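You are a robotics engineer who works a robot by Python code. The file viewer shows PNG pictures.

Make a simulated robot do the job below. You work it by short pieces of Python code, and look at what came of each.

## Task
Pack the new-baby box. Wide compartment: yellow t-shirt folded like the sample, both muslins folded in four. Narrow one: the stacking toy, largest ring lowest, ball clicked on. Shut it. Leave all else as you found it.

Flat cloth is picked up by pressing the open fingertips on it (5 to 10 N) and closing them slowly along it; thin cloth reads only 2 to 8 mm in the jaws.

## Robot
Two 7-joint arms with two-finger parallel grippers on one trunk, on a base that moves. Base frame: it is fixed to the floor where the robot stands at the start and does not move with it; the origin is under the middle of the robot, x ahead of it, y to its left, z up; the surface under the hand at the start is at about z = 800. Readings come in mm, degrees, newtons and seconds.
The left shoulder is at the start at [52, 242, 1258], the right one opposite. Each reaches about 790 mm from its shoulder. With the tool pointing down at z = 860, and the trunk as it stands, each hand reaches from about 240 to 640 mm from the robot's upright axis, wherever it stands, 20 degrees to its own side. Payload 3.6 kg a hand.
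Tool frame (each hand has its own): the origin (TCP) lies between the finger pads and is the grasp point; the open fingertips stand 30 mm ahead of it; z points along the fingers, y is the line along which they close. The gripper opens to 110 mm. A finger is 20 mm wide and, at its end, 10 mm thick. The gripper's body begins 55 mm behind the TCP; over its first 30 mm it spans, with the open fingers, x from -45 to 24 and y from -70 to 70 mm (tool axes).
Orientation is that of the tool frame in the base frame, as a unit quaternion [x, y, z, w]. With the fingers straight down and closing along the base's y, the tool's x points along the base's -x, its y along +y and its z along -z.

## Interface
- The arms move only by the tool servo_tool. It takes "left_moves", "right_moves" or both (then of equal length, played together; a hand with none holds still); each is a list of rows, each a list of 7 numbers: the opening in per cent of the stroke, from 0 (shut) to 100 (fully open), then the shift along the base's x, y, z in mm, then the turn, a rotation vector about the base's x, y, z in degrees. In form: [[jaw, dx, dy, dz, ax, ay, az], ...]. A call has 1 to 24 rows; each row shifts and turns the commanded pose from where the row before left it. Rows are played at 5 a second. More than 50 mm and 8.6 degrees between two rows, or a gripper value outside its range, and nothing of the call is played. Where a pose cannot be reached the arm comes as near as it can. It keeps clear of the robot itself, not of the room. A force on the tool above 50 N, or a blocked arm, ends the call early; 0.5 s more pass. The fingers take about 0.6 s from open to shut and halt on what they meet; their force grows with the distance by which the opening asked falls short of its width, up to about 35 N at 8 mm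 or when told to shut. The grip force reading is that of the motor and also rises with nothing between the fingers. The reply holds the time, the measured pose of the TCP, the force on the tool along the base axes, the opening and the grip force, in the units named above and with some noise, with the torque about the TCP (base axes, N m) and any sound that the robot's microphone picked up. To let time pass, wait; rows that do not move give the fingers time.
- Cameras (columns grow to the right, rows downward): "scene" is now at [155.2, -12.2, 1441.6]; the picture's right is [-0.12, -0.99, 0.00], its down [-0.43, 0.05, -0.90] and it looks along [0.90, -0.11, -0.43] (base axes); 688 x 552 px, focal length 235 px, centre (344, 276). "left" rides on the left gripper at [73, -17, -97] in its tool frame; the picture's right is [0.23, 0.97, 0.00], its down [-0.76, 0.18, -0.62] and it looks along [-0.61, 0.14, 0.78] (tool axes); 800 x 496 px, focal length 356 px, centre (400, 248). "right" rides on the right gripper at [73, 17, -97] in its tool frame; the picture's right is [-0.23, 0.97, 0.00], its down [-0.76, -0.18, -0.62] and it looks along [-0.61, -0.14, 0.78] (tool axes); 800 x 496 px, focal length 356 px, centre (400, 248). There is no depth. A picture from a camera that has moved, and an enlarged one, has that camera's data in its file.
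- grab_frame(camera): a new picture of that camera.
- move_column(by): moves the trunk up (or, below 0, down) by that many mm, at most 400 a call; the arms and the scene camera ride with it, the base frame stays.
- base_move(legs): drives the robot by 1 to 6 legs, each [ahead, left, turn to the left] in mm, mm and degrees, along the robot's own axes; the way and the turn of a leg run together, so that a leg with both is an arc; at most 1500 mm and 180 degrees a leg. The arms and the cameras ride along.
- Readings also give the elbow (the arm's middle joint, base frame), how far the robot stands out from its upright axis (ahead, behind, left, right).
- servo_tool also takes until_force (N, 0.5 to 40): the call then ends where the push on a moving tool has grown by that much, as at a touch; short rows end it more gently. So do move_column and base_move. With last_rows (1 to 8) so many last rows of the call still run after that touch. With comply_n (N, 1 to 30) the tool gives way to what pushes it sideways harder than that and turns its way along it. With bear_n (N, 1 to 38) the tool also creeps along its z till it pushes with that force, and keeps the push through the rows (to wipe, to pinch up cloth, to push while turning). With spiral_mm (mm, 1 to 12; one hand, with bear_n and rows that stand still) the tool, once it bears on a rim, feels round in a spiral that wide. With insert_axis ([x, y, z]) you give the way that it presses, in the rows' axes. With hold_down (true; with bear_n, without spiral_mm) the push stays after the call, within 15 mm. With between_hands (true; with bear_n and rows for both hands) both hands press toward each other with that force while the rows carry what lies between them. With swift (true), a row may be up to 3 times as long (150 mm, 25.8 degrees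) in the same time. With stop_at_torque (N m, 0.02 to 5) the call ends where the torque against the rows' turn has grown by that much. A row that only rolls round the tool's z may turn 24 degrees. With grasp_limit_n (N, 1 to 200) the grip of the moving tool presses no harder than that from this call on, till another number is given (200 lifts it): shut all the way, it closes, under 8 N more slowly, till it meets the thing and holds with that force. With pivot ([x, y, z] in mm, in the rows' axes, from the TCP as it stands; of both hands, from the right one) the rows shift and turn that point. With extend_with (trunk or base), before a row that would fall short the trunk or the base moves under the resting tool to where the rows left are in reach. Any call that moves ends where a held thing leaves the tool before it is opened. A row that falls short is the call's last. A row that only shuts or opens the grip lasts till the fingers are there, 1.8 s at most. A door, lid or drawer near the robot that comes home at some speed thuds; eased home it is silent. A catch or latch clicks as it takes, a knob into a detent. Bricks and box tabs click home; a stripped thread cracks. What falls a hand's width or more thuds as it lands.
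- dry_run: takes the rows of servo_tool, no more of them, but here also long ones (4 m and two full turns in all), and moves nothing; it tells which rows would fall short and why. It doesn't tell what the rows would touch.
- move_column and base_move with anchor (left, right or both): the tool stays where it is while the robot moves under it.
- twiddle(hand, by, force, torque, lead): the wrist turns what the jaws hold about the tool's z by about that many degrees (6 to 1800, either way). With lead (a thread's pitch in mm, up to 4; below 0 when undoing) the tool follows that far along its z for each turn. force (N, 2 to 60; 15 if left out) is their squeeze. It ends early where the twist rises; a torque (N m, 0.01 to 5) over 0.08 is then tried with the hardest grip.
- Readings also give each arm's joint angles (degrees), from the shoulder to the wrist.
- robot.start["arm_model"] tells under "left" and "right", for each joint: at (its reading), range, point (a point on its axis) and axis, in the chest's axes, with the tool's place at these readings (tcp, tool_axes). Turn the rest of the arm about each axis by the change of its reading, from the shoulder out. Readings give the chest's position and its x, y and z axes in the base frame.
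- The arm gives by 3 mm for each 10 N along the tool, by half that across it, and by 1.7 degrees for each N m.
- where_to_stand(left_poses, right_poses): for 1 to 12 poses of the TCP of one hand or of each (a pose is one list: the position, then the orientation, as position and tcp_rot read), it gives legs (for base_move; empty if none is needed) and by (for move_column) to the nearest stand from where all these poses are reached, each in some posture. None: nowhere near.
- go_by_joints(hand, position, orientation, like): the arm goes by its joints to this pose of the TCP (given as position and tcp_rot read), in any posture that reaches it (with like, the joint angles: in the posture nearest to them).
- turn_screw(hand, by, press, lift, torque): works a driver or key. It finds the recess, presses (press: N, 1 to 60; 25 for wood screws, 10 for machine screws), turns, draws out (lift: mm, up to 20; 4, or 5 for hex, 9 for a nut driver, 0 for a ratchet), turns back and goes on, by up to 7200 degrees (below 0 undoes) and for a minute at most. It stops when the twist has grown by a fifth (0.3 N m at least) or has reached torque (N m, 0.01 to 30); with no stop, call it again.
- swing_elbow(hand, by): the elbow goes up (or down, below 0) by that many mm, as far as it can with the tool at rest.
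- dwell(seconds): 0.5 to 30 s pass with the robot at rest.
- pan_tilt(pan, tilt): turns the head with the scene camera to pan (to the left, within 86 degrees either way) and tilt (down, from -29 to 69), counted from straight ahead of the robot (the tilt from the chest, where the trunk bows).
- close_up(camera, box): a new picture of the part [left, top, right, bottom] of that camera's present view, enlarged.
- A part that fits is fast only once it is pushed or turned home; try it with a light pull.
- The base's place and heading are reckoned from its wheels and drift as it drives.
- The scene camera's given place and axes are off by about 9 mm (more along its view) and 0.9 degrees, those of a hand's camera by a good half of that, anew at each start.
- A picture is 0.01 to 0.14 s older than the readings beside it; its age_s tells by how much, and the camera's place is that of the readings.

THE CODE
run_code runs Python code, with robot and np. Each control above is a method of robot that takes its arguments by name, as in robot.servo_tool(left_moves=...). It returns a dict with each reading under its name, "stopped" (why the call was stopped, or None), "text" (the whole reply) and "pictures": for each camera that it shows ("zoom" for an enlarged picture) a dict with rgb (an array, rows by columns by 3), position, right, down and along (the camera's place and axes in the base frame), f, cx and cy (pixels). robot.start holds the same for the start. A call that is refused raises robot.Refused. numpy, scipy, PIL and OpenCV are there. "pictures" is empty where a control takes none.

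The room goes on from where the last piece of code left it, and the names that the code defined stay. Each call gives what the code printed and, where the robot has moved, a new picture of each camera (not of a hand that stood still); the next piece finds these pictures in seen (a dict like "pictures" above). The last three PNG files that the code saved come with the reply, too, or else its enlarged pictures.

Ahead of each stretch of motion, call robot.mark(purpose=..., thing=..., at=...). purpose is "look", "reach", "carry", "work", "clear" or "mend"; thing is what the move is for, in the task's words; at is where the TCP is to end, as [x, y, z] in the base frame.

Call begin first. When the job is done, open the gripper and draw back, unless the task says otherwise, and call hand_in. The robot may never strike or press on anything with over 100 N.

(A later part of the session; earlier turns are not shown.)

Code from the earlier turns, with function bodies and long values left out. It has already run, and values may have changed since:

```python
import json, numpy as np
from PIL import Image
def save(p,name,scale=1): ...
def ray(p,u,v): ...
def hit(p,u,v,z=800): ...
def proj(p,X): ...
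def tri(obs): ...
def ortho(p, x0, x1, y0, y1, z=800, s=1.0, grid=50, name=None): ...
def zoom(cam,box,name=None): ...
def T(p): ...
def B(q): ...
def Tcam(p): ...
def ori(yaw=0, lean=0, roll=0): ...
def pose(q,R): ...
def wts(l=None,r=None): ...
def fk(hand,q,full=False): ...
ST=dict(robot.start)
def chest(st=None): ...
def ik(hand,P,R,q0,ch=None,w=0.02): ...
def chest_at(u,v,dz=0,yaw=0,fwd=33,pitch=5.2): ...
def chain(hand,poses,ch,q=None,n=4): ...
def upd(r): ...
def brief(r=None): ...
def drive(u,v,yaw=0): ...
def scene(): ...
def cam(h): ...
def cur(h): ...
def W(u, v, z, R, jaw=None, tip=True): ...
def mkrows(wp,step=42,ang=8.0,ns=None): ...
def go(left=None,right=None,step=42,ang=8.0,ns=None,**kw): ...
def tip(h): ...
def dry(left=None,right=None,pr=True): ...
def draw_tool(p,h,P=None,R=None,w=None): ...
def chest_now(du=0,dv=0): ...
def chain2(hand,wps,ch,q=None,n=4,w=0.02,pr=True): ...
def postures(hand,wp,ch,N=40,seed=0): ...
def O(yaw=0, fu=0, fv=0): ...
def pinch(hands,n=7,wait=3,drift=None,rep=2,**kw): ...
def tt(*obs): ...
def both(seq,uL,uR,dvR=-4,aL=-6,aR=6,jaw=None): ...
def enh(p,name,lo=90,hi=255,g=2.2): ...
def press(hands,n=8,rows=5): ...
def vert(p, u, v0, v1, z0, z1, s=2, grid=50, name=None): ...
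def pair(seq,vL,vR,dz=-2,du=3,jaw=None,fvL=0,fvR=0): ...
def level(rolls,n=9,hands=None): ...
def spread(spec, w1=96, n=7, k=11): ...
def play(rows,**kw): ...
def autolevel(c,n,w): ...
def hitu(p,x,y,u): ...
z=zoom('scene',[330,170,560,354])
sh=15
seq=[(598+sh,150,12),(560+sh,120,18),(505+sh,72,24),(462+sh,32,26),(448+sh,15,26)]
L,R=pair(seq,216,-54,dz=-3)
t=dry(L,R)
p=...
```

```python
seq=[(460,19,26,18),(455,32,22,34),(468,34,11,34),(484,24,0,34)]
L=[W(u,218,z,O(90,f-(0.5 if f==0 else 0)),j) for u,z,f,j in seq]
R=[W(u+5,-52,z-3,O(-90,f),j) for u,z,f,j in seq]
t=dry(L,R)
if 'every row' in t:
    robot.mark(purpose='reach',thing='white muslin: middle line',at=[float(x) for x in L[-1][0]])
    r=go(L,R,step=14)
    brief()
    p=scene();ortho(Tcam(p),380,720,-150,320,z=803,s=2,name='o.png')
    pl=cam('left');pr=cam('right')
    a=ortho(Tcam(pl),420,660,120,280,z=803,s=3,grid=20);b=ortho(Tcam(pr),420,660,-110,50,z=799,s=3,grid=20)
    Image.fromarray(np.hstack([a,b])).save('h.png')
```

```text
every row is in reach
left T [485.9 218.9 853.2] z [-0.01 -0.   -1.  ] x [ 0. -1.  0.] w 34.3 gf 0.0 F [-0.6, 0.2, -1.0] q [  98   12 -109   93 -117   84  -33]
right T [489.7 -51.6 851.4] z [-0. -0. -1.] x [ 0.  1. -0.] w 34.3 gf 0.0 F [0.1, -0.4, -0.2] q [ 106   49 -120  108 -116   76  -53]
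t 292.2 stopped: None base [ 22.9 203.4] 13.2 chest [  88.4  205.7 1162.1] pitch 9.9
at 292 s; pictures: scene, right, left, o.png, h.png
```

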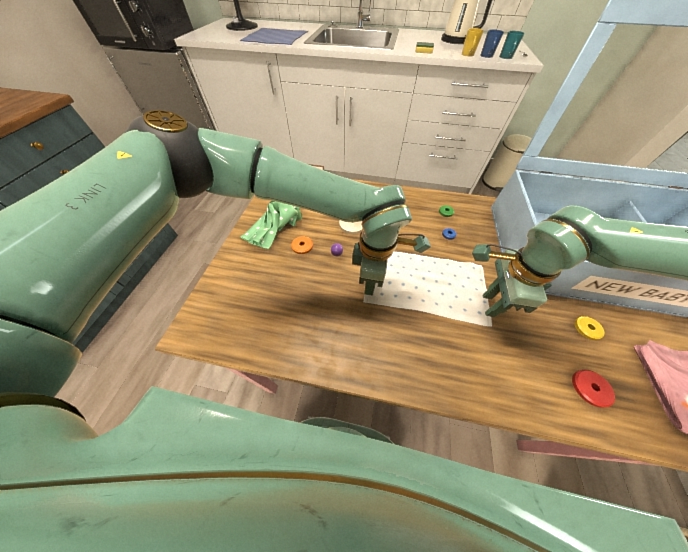

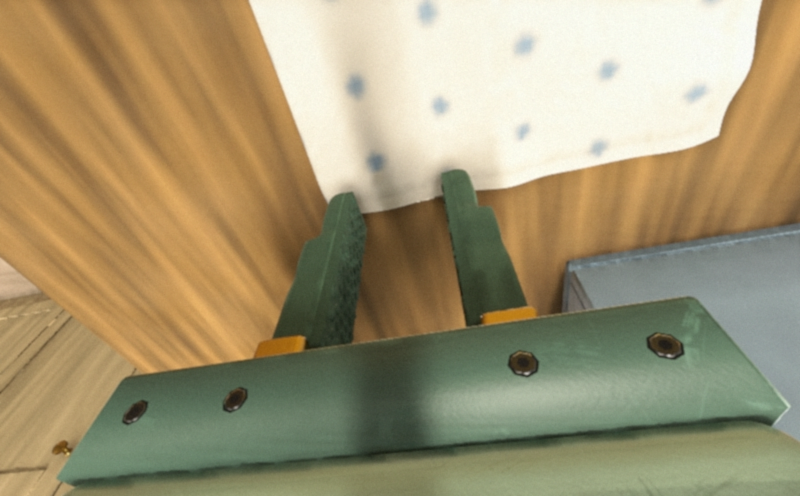

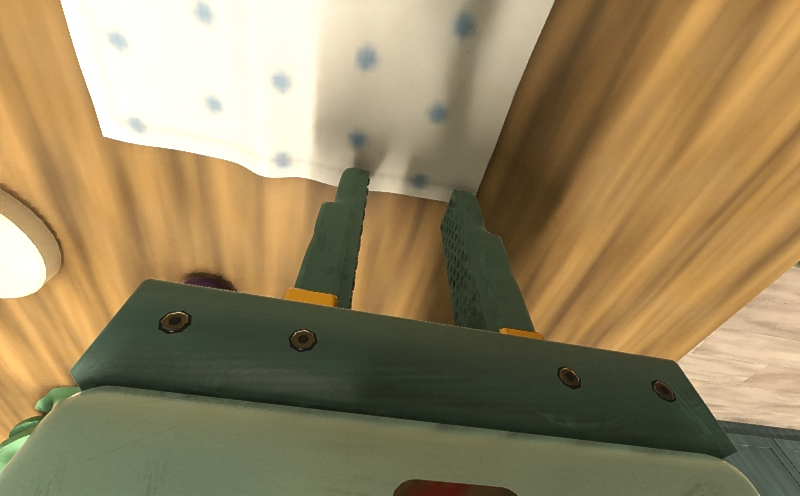

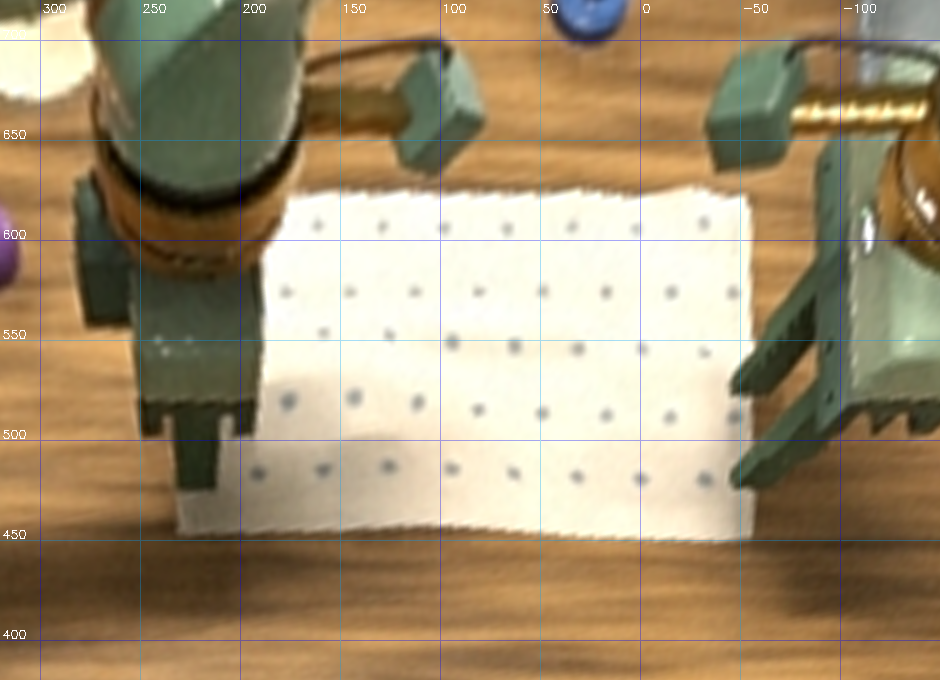

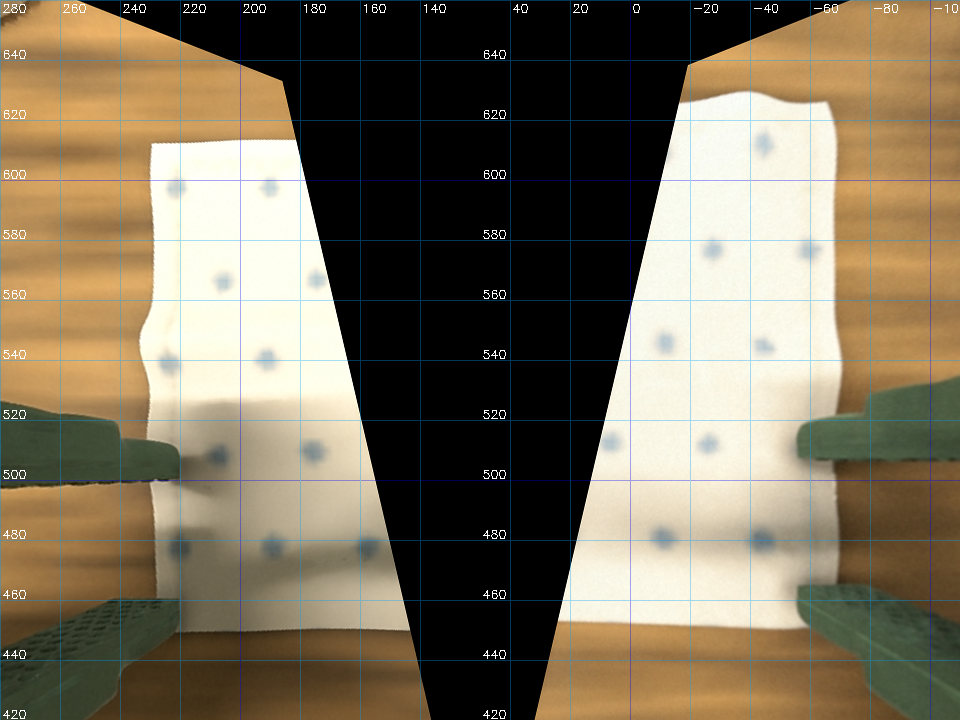

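```python
L=[W(486,218,5,O(90,-0.5),34)];R=[W(489.5,-56,1.5,O(-90,0),34)]
robot.mark(purpose='reach',thing='white muslin: middle line',at=[float(x) for x in L[-1][0]])
r=go(L,R,step=10)
c=press(['left','right'],9,rows=6)
```

```text
left F tool [ 0.6  0.2 -9.4] centre of pressure x,y (mm) 2.3 -18.1 tip [485.8 217.6   3.1]
right F tool [ -0.9  -0.2 -10.5] centre of pressure x,y (mm) -0.4 8.8 tip [489.5 -55.7  -0.9]
at 295 s; pictures: scene, right, left
```

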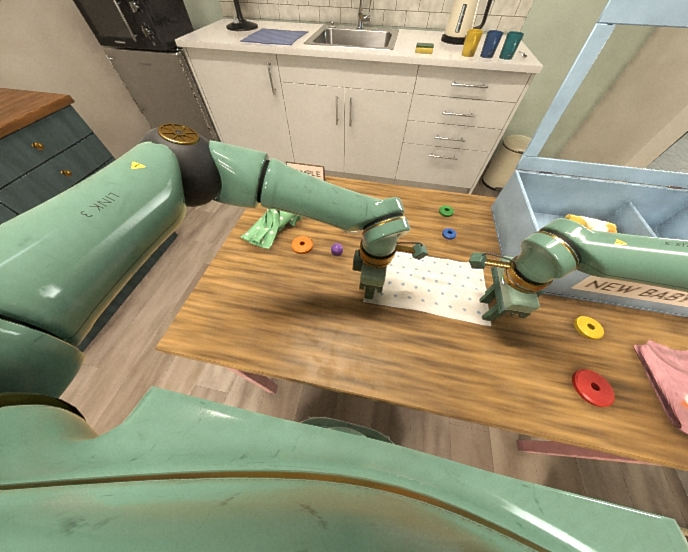

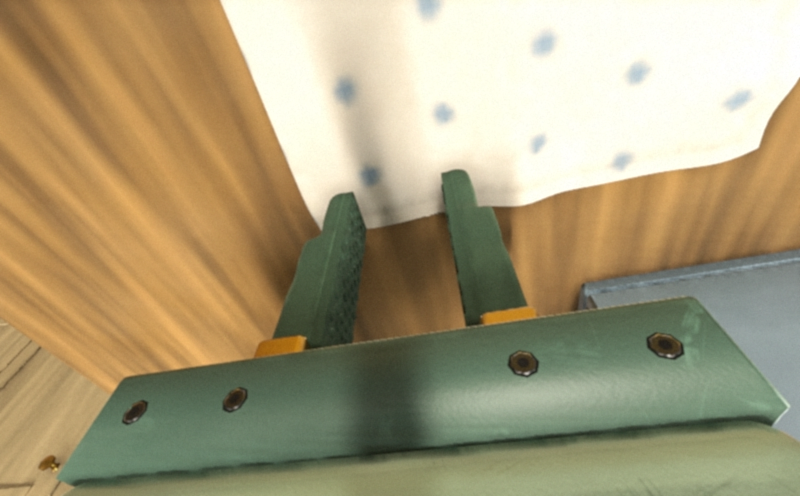

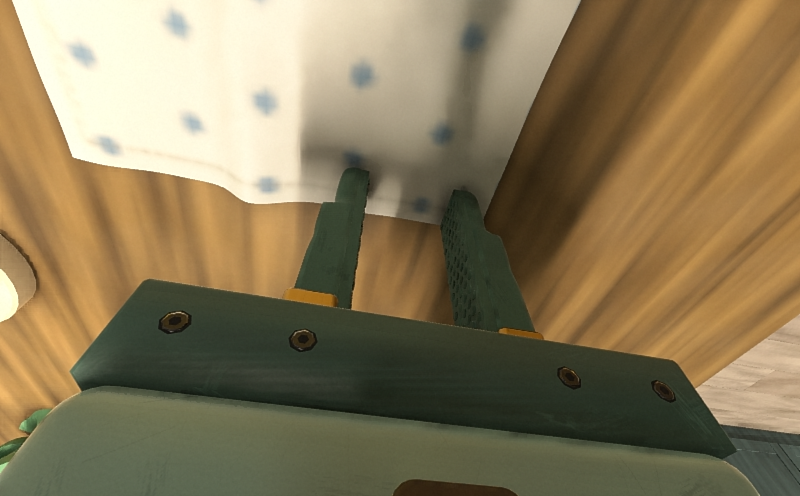

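```python
robot.mark(purpose='work',thing='white muslin: pinch the middle line',at=[float(x) for x in cur('left')[0]])
autolevel(c,9,34)
r=pinch(['left','right'],n=9,wait=1)
brief();print(tip('left'),tip('right'))
p=scene();ortho(Tcam(p),380,720,-150,320,z=803,s=2,name='o.png')
```

```text
level {'left': 0.43163268849079195}
>> stopped in row 7 (left hand): the held thing left the tool; the commanded pose is now the measured one
left T [486.1 217.5 833.4] z [ 0.01  0.   -1.  ] x [ 0. -1. -0.] w 19.1 gf 0.5 F [0.0, 0.2, 0.5] q [  96   11 -110   91 -119   82  -31]
right T [490.2 -55.4 829.6] z [ 0.01 -0.   -1.  ] x [ 0.  1. -0.] w 19.1 gf 0.4 F [0.0, -0.5, 0.7] q [ 103   49 -120  106 -118   74  -52]
t 297.8 stopped: stopped in row 7 (left hand): the held thing left the tool; the commanded pose is now the measured one base [ 22.9 203.4] 13.2 chest [  87.9  205.9 1162. ] pitch 9.8
[486.4 217.5   3.4] [ 4.905e+02 -5.560e+01 -4.000e-01]
at 298 s; pictures: scene, right, left, o.png
```

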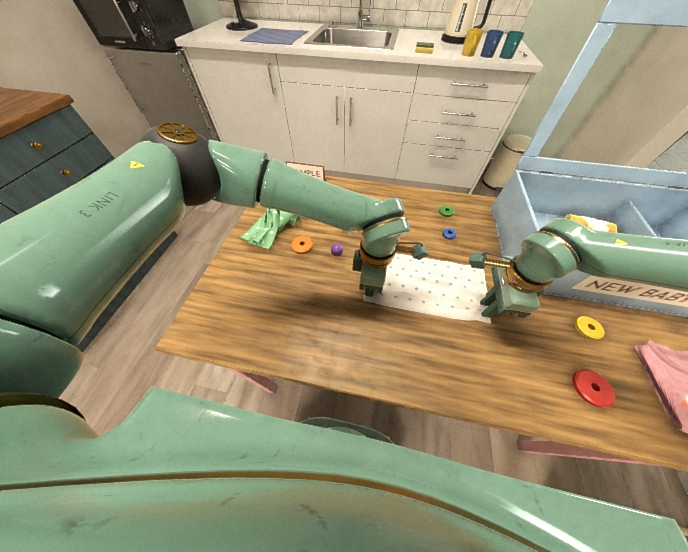

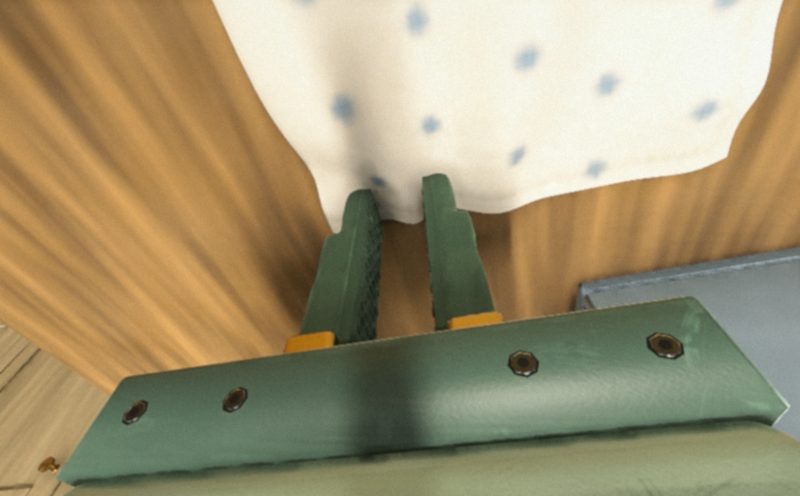

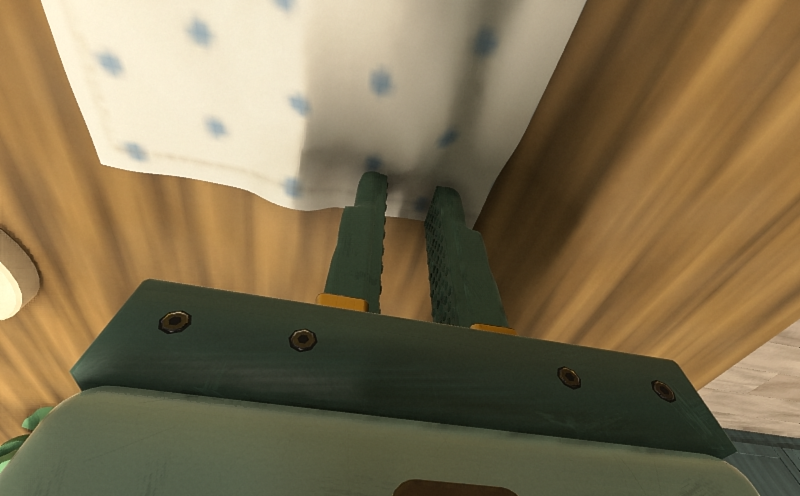

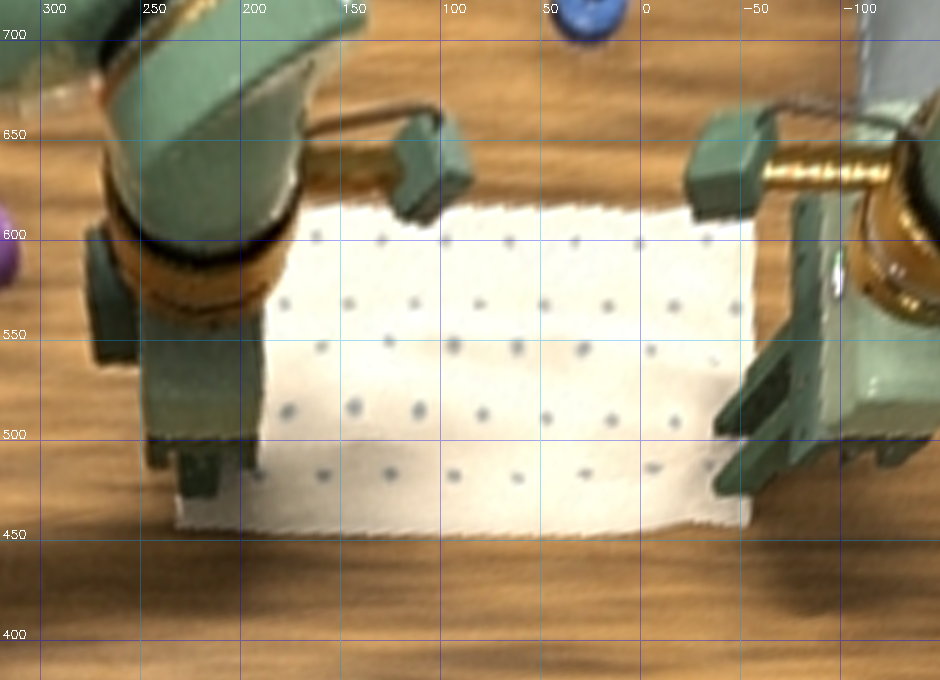

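```python
r=pinch(['left','right'],n=9,wait=4)
brief();print(tip('left'),tip('right'))
p=scene();ortho(Tcam(p),380,720,-150,320,z=803,s=2,name='o.png')
```

```text
left T [486.5 217.2 832.9] z [ 0.01 -0.   -1.  ] x [ 0. -1.  0.] w 1.6 gf 34.5 F [0.1, -1.6, 7.4] q [  96   11 -110   91 -119   82  -31]
right T [491.  -54.9 829.1] z [ 0.01  0.   -1.  ] x [0. 1. 0.] w 1.6 gf 35.3 F [-0.3, 0.8, 9.9] q [ 102   49 -120  106 -118   73  -52]
t 306.6 stopped: None base [ 22.9 203.4] 13.2 chest [  87.   205.9 1162.3] pitch 9.8
[486.8 217.1   2.9] [491.5 -54.9  -0.9]
at 307 s; pictures: scene, right, left, o.png
```

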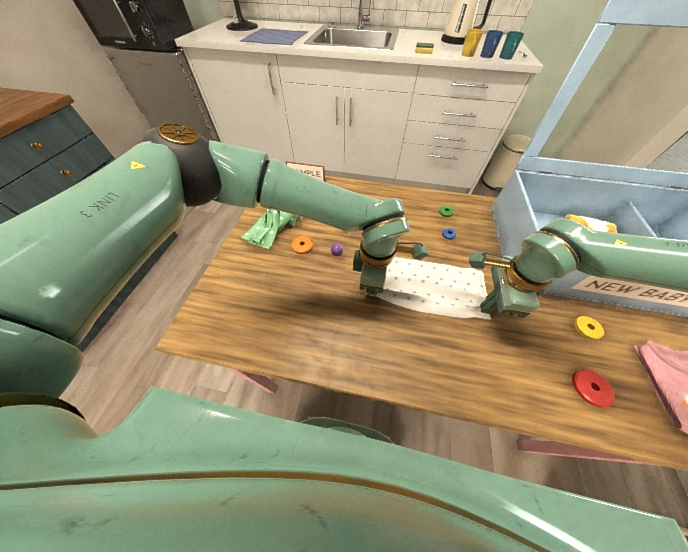

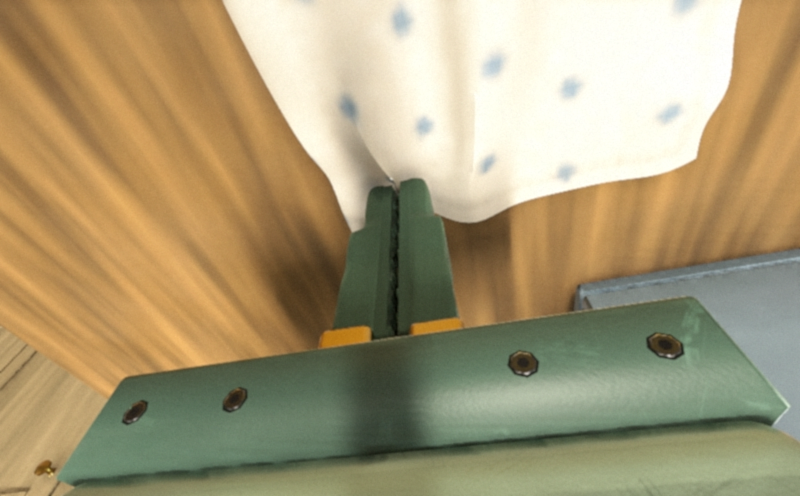

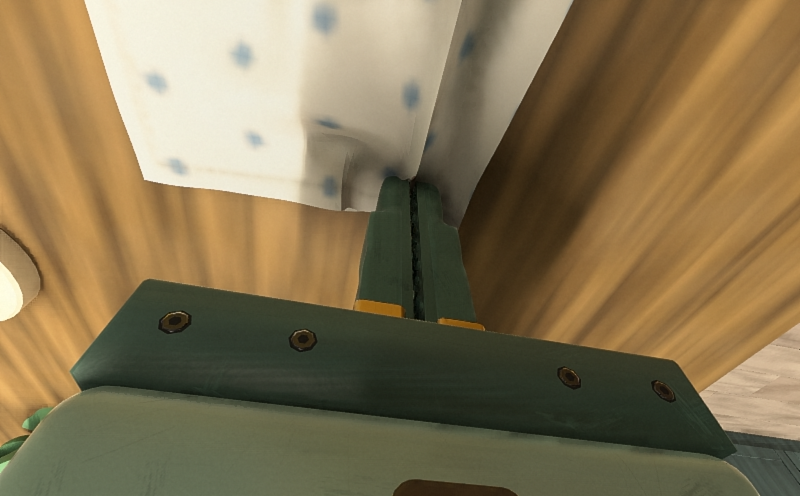

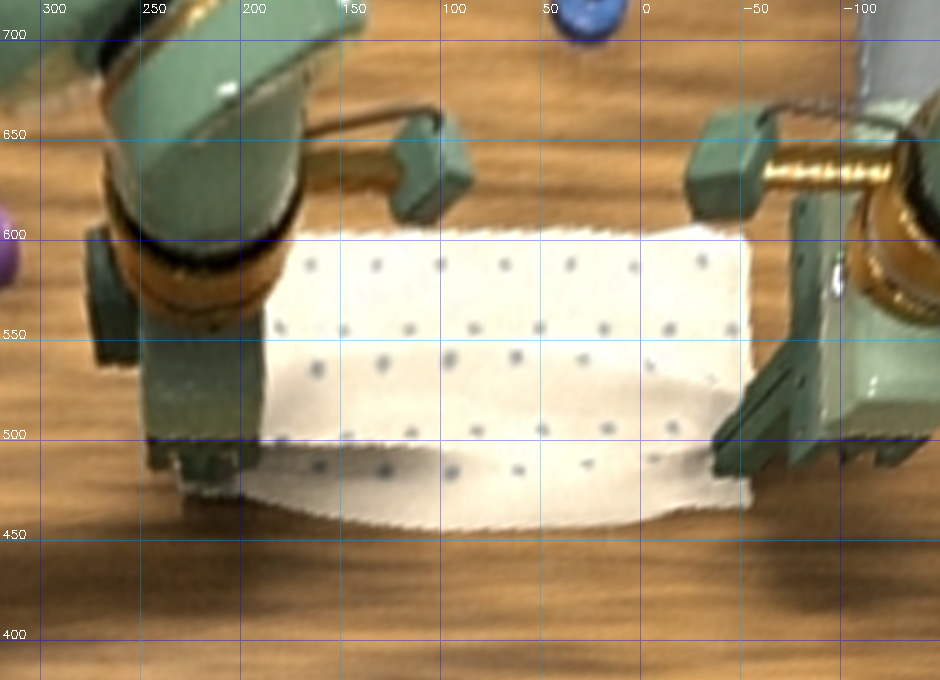

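```python
cp0,cR0=chest()
def chv(ub,vb,dz=0):
    b=T(ST['robot x, y, heading'][:2]);return (cp0+B([ub-b[0],vb-b[1],dz]),cR0)
def two(seq,near,uN,uF,a=6,jaw=None):
    far='left' if near=='right' else 'right'
    return {near:[W(uN,v,z,O(0,a,f),jaw) for v,z,f in seq],far:[W(uF,v,z,O(180,-a,f),jaw) for v,z,f in seq]}
for near,base in [('left',(160,-130)),('right',(160,-330))]:
    print('near',near)
    w1=two([(82,4,0),(82,290,0)],near,470,603)
    w2=two([(-150,290,0),(-145,150,0),(-280,45,10)],near,615,748)
    for h in w1:
        q=chain2(h,w1[h],chv(23,203) if near=='left' else chv(100,20),n=6)
        q=chain2(h,w2[h],chv(*base),q=q,n=6)
```

```text
near left
left [467.  82. 834.] [  99  -15 -116   73 -111   76 -112] err 0 0 elbow [ 402.  342. 1142.]
left [ 467.   82. 1120.] [ 131  -11  -99   72  -95  103 -133] err 0 0 elbow [ 368.  360. 1310.]
left [ 612. -150. 1120.] [ 131    8 -100   91  -96  101 -131] err 0 0 elbow [ 514.  128. 1319.]
left [ 612. -145.  980.] [ 117    8 -107   99 -107   87 -117] err 0 0 elbow [ 546.  131. 1243.]
left [ 612. -285.  874.] [  84  -21  -90   59 -151  115 -137] err 6 2 elbow [ 514.  -26. 1084.]
right [606.  82. 834.] [  93   15 -106   59 -109   90   17] err 0 0 elbow [ 410.  -89. 1113.]
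right [ 606.   82. 1120.] [ 124   14 -107   57 -103  122   -1] err 0 0 elbow [ 391.  -84. 1278.]
right [ 751. -150. 1120.] [ 121   -7 -108   33 -102  127   -6] err 0 0 elbow [ 531. -305. 1262.]
right [ 751. -145.  980.] [ 107   -2 -105   46 -105  107   12] err 0 0 elbow [ 552. -333. 1190.]
right [ 751. -285.  874.] [  94   24 -100   64 -103   89   11] err 0 0 elbow [ 536. -474. 1127.]
near right
right [467.  82. 834.] [ 103   -5 -119  102 -119   74  -91] err 0 0 elbow [ 491. -166. 1165.]
right [ 467.   82. 1120.] [ 134    3  -94  101  -93   99 -116] err 0 0 elbow [ 443. -207. 1332.]
right [ 612. -150. 1120.] [ 123  -21  -90   56 -110  113 -140] err 4 1 elbow [ 500. -432. 1271.]
right [ 612. -145.  980.] [ 101  -21  -90   62 -129  107 -132] err 2 1 elbow [ 524. -432. 1167.]
right [ 612. -285.  874.] [  85   11  -91   97 -137   92 -121] err 0 0 elbow [ 544. -603. 1080.]
left [606.  82. 834.] [  89   17 -100   80 -121   94   36] err 0 0 elbow [ 486.  324. 1097.]
left [ 606.   82. 1120.] [ 121   17  -94   79 -107  122   21] err 0 0 elbow [ 472.  324. 1269.]
left [ 751. -150. 1120.] [ 123   21 -105   59 -109  125   -7] err 0 0 elbow [ 526.   -2. 1269.]
left [ 751. -145.  980.] [ 107   26 -101   68 -112  109    6] err 0 0 elbow [ 537.   23. 1190.]
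left [ 751. -285.  874.] [  95   -5 -106   40 -117  106   11] err 0 0 elbow [ 551. -141. 1125.]
at 307 s; pictures: none, as the robot has not moved
```

```python
seq=[(490,20,0),(508,60,0),(535,115,0),(570,162,2),(605,170,6)]
L,R=pair(seq,217.5,-55.5,dz=-3,du=4)
robot.mark(purpose='work',thing='white muslin: fold in half',at=[float(x) for x in L[-1][0]])
r=go(L,R,step=26)
brief()
z=zoom('scene',[330,170,560,354],'z.png')
```

```text
left T [601.9 216.7 996.1] z [ 0.1   0.01 -1.  ] x [-0.   -1.   -0.01] w 1.6 gf 35.0 F [-0.5, -1.2, -1.1] q [ 112    6 -106   69 -107   95  -58]
right T [606.2 -56.4 992.3] z [ 0.1 -0.  -1. ] x [ 0.  1. -0.] w 1.6 gf 35.1 F [-0.6, 1.2, -0.2] q [ 118   40 -114   85 -106   90  -75]
t 309.3 stopped: None base [ 22.9 203.4] 13.2 chest [  88.5  205.5 1161.9] pitch 9.9
at 309 s; pictures: scene, right, left, z.png
```

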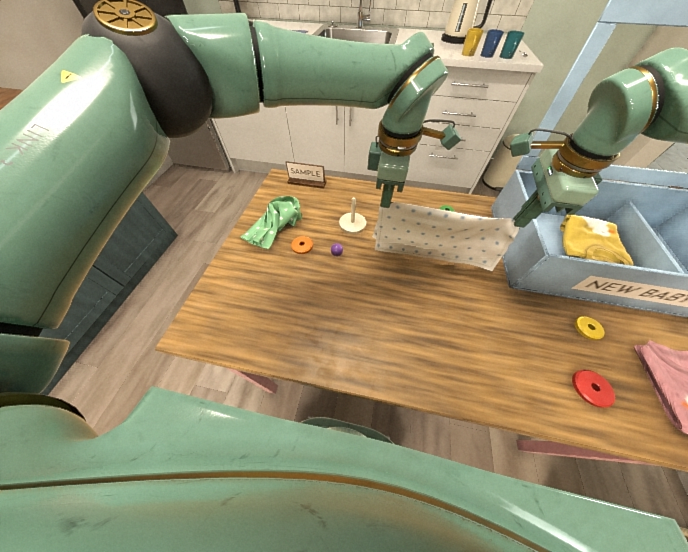

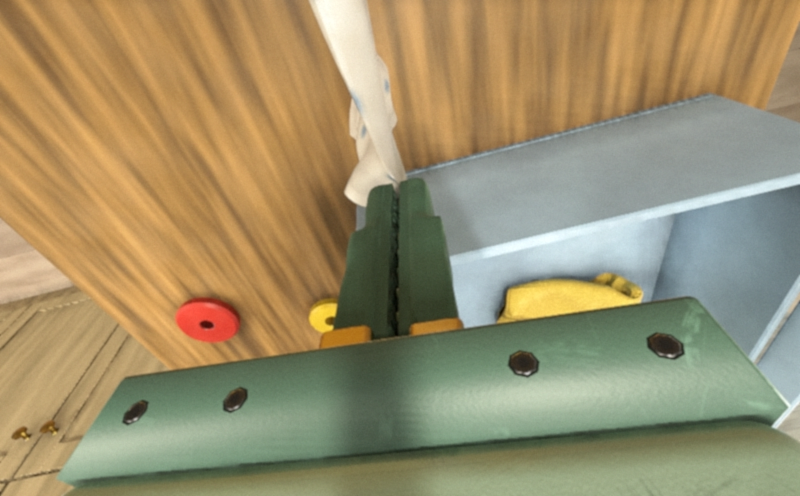

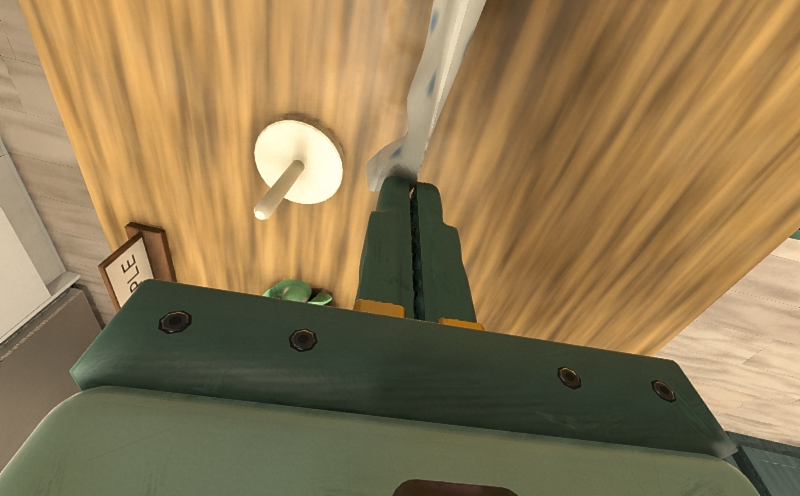

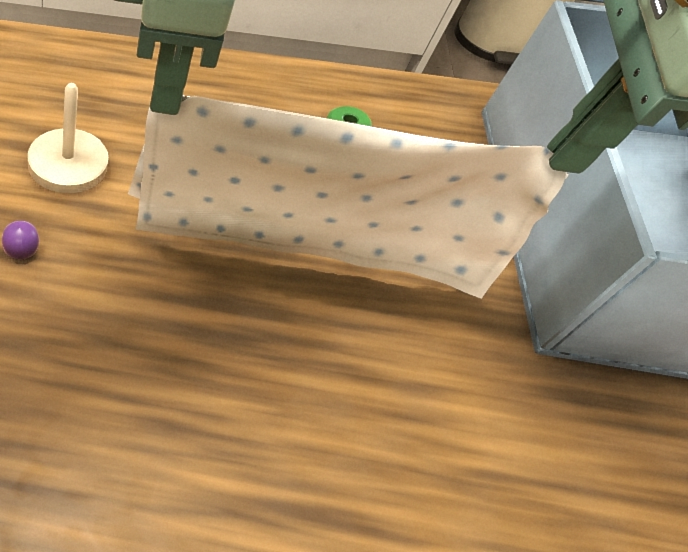

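```python
seq=[(604,132,12),(567,106,18),(517,63,24),(480,31,26),(465,15,26)]
L,R=pair(seq,217,-55.5,dz=-3,du=4)
t=dry(L,R)
if 'every row' in t:
    r=go(L,R,step=20)
    brief()
    p=scene();ortho(Tcam(p),380,720,-150,320,z=803,s=2,name='o.png')
```

```text
every row is in reach
left T [452.2 216.9 842.1] z [ 0.43 -0.01 -0.9 ] x [-0.   -1.    0.01] w 1.6 gf 35.0 F [0.2, -1.0, -0.5] q [ 101    8 -120  114 -152   86    3]
right T [454.9 -55.2 839.9] z [ 0.44 -0.   -0.9 ] x [-0.    1.   -0.01] w 1.6 gf 34.8 F [-1.5, 0.4, 2.0] q [ 100   60 -124  131 -162   72  -22]
t 314.2 stopped: None base [ 22.9 203.4] 13.2 chest [  88.3  205.6 1161.4] pitch 9.9
at 314 s; pictures: scene, right, left, o.png
```

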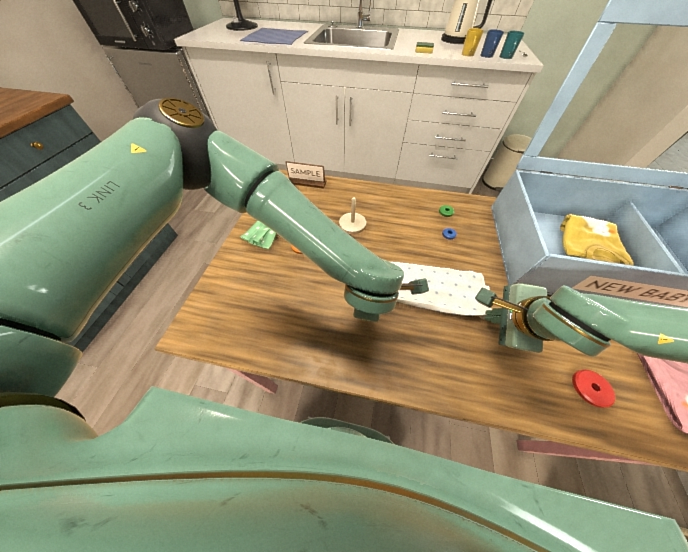

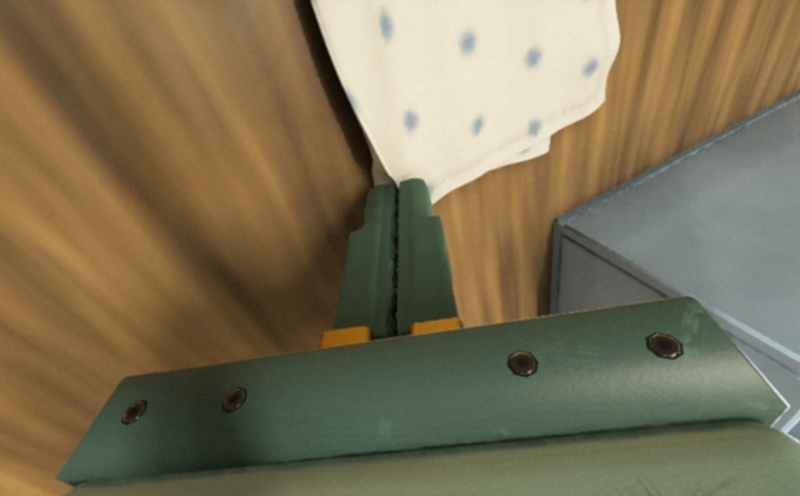

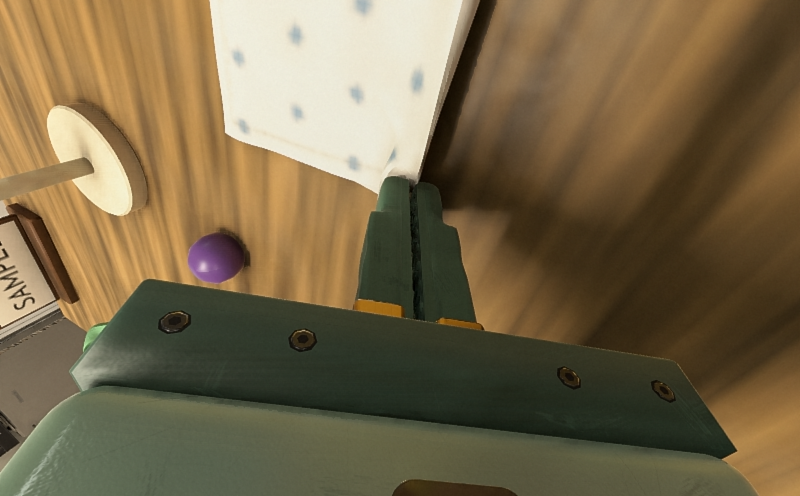

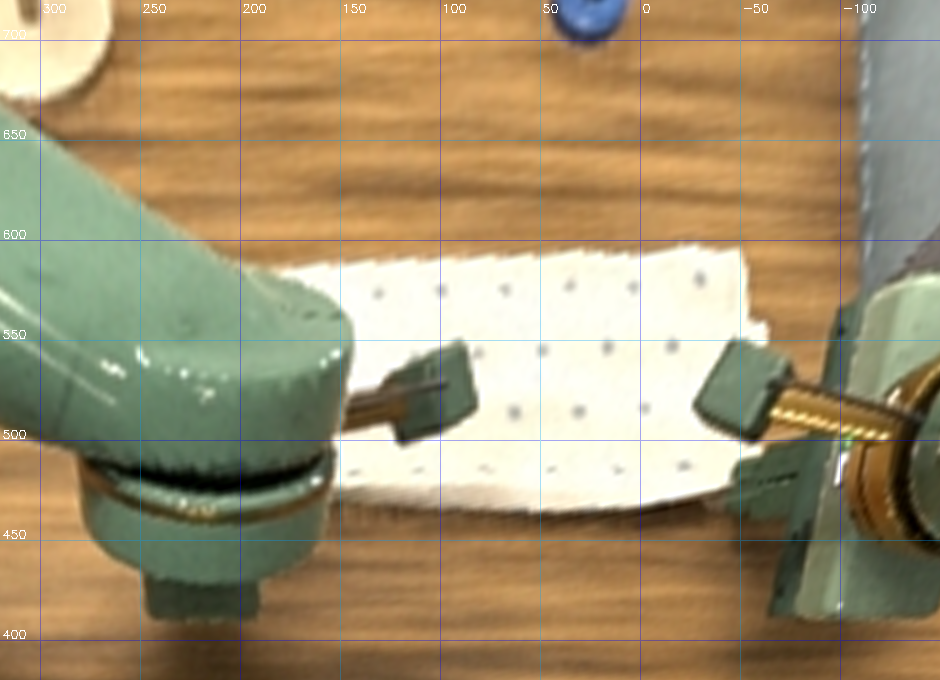

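```python
zoom('right',[400,0,680,210],'zr.png');zoom('left',[180,0,460,210],'zl.png')
z=zoom('scene',[400,250,510,338]);enh(z,'z.png',lo=120,g=3)
```

```text
at 314 s; pictures: zr.png, zl.png, z.png
```

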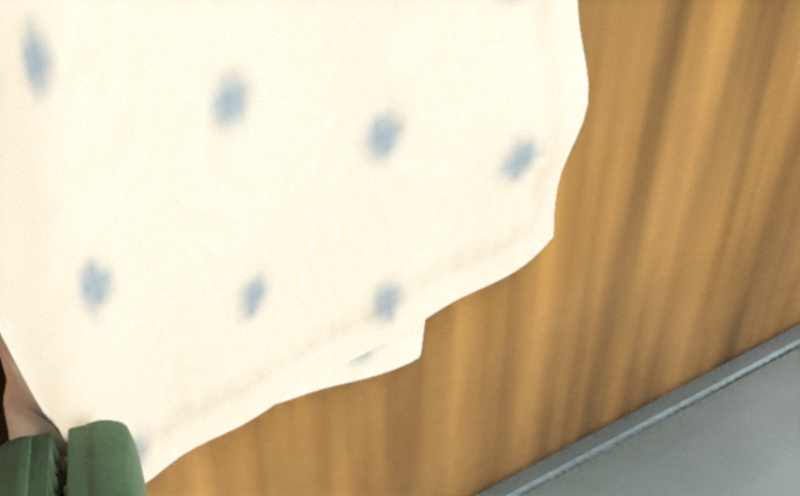

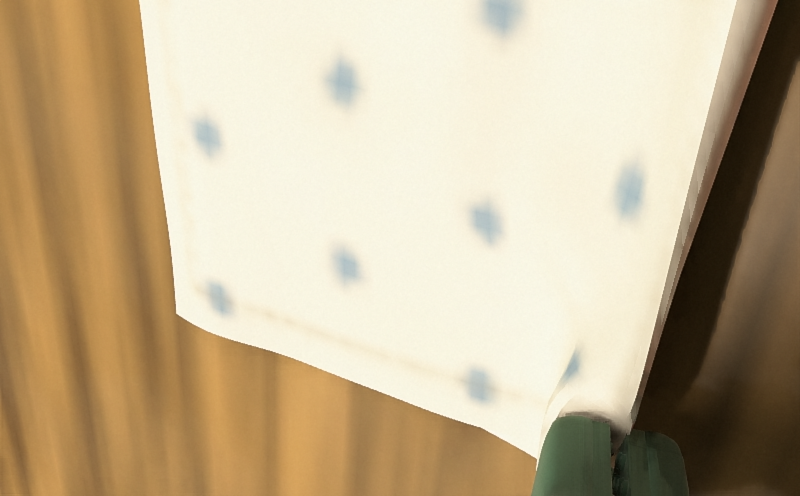

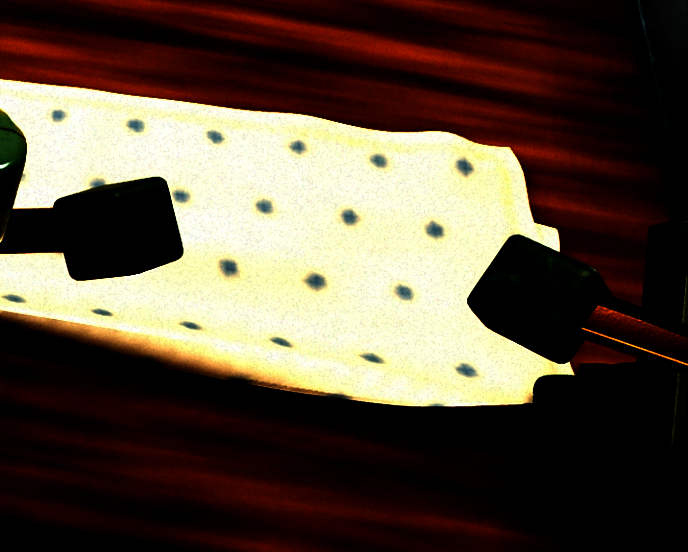

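```python
seq=[(490,50,24),(540,110,18),(600,165,14),(640,172,14)]
L,R=pair(seq,217,-55.5,dz=-3,du=4)
t=dry(L,R)
if 'every row' in t:
    robot.mark(purpose='mend',thing='white muslin: free the tucked-under end',at=[float(x) for x in L[-1][0]])
    r=go(L,R,step=28)
    brief()
    z=zoom('scene',[330,170,560,354],'z.png')
```

```text
every row is in reach
left T [ 632.6  217.5 1001.1] z [ 0.24  0.   -0.97] x [ 0. -1. -0.] w 1.6 gf 34.7 F [-0.3, -1.1, -1.0] q [ 113    6 -107   68 -110   88  -54]
right T [637.5 -55.5 998. ] z [ 0.24  0.01 -0.97] x [0.   1.   0.01] w 1.6 gf 34.4 F [-0.9, 0.7, -0.1] q [ 117   40 -112   84 -109   82  -71]
t 316.6 stopped: None base [ 22.9 203.4] 13.2 chest [  88.   205.7 1163. ] pitch 9.8
at 317 s; pictures: scene, right, left, z.png
```

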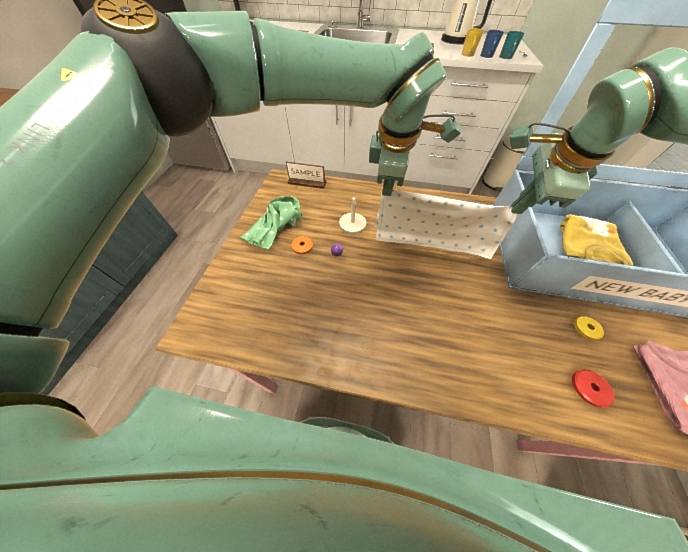

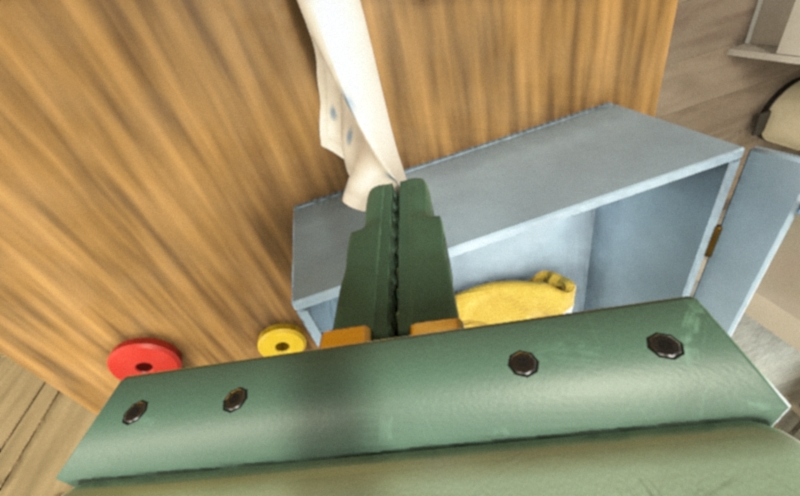

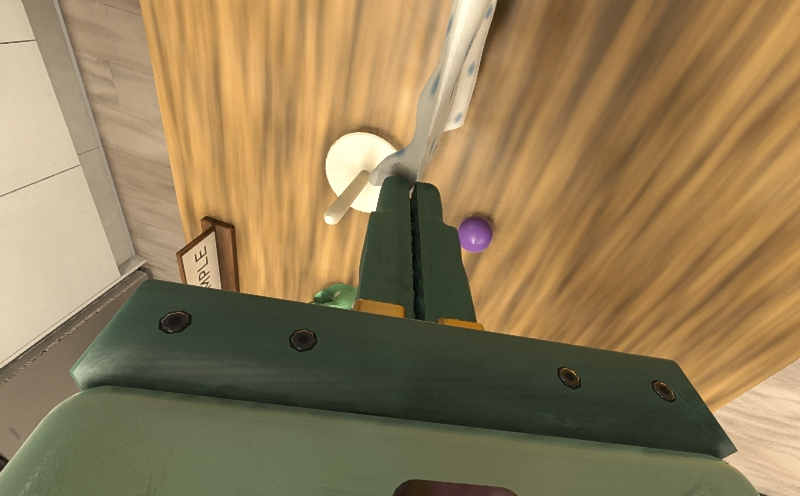

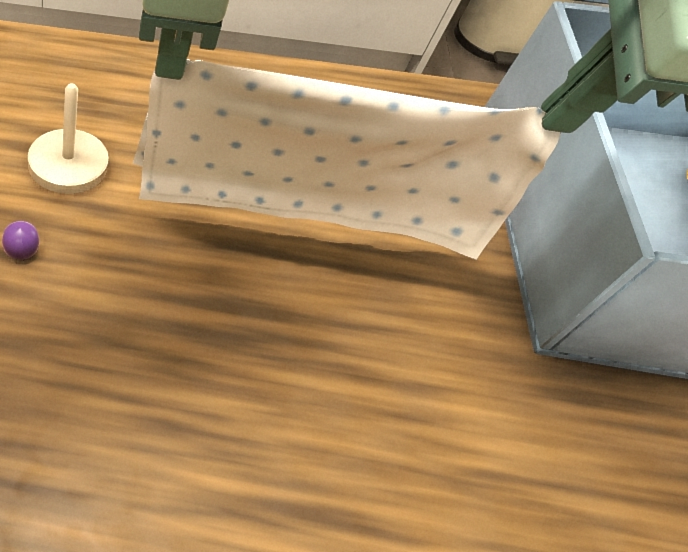

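```python
z=zoom('scene',[330,170,560,354]);pl=cam('left');pr=cam('right')
print(tt((z,140,198),(pl,464,126)))
print(tt((z,476,259),(pr,321,145)))
print(tt((z,135,166),(pl,369,180)))
zoom('left',[340,0,560,200],'zl.png');zoom('right',[260,0,480,220],'zr.png')
```

```text
(array([625.9, 222.9,  45.3]), [array([2.4, 1.5]), array([-2.1,  3. ])])
(array([616.3, -59. ,  45. ]), [array([9.2, 1.1]), array([-1. , -9.9])])
(array([666.3, 250.6,  65.4]), [array([-15.5, -20.3]), array([ 22.6, -22.3])])
at 319 s; pictures: zl.png, zr.png
```

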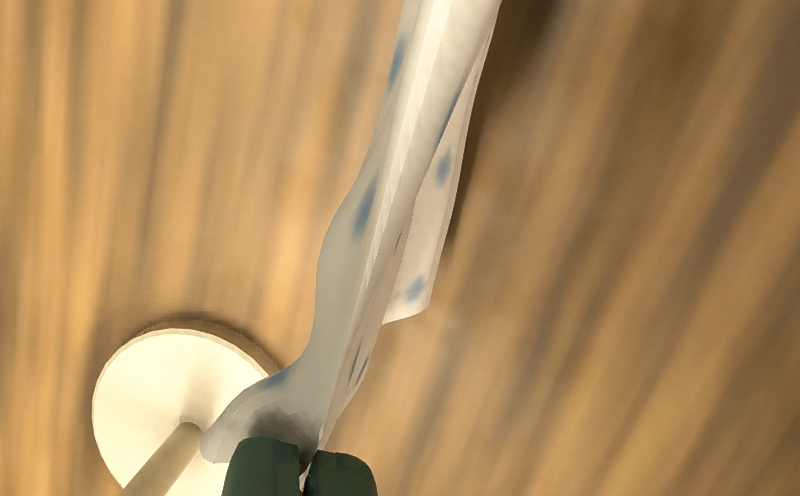

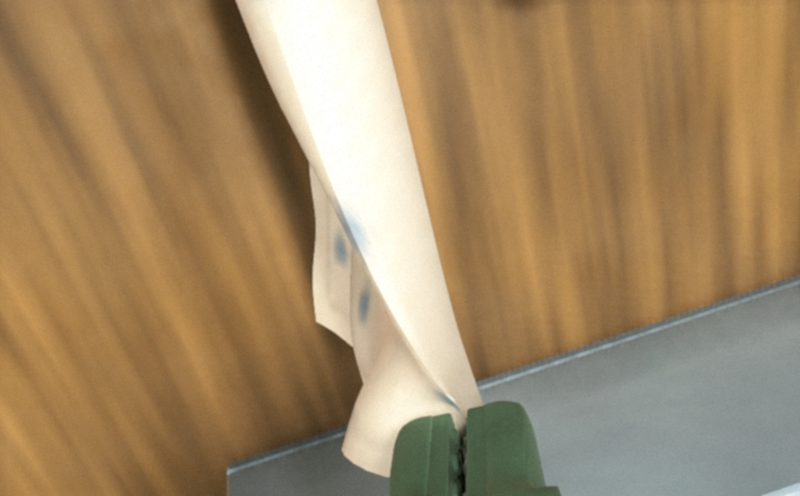

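```python
seq=[(632,148,18),(580,137,22)]
L,R=pair(seq,217,-55.5,dz=-3,du=4)
robot.mark(purpose='work',thing='white muslin: lay it folded in half',at=[float(x) for x in B([440,217,840])])
r=go(L,R,step=20)
z=zoom('scene',[330,190,560,374],'z.png')
```

```text
at 321 s; pictures: scene, right, left, z.png
```

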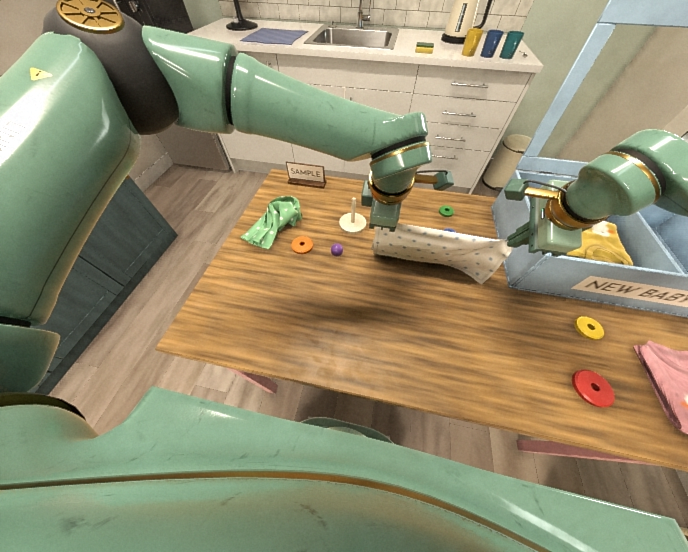

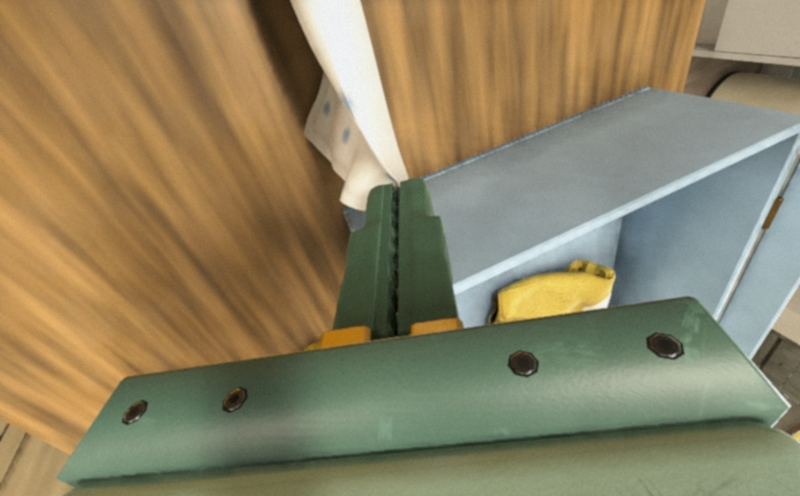

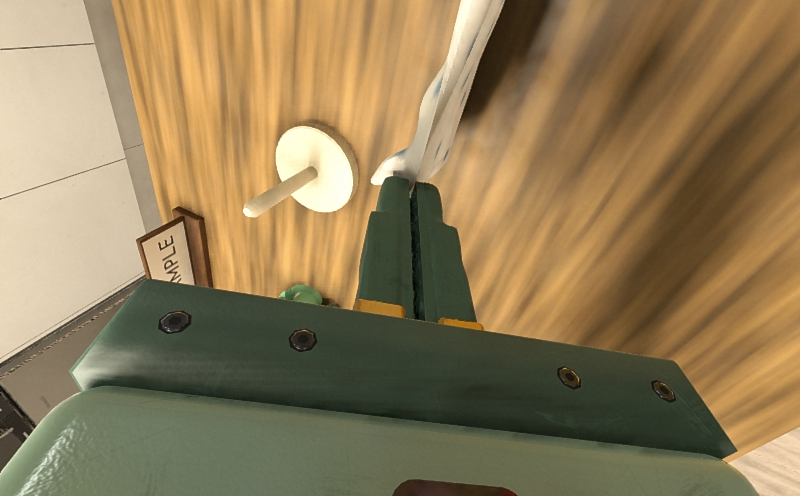

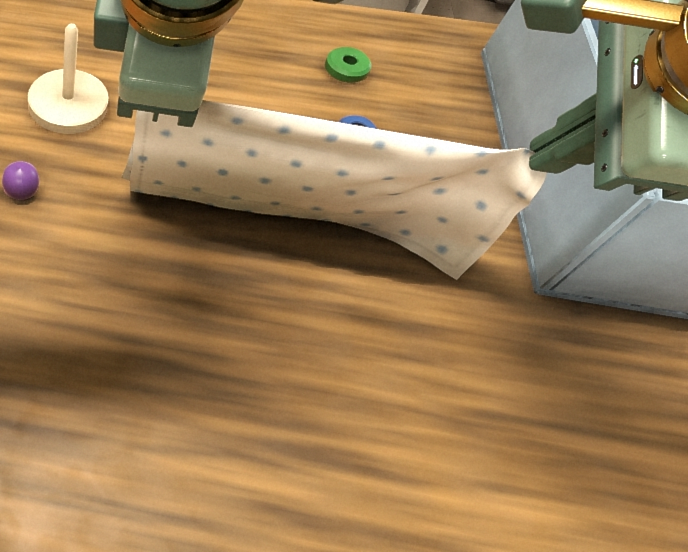

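```python
z=zoom('scene',[330,190,560,374]);pr=cam('right')
print(tt((z,457,279),(pr,305,135)));print(tip('left'),tip('right'))
for zz in(0,10,20): print(zz,T(hit(z,457,279,800+zz)),T(hit(pr,305,135,796+zz)))
zoom('scene',[430,230,530,310],'z.png');zoom('right',[240,20,480,230],'zr.png')
```

```text
(array([563.6, -54.2,   3.3]), [array([4.6, 1.2]), array([-0.4, -5.2])])
[580.2 216.5 136.5] [582.9 -55.5 134.3]
0 [566.5 -52.5 800. ] [562.8 -59.6 796. ]
10 [558.9 -46.9 810. ] [562.4 -56.7 806. ]
20 [551.3 -41.3 820. ] [561.9 -53.7 816. ]
at 322 s; pictures: z.png, zr.png
```

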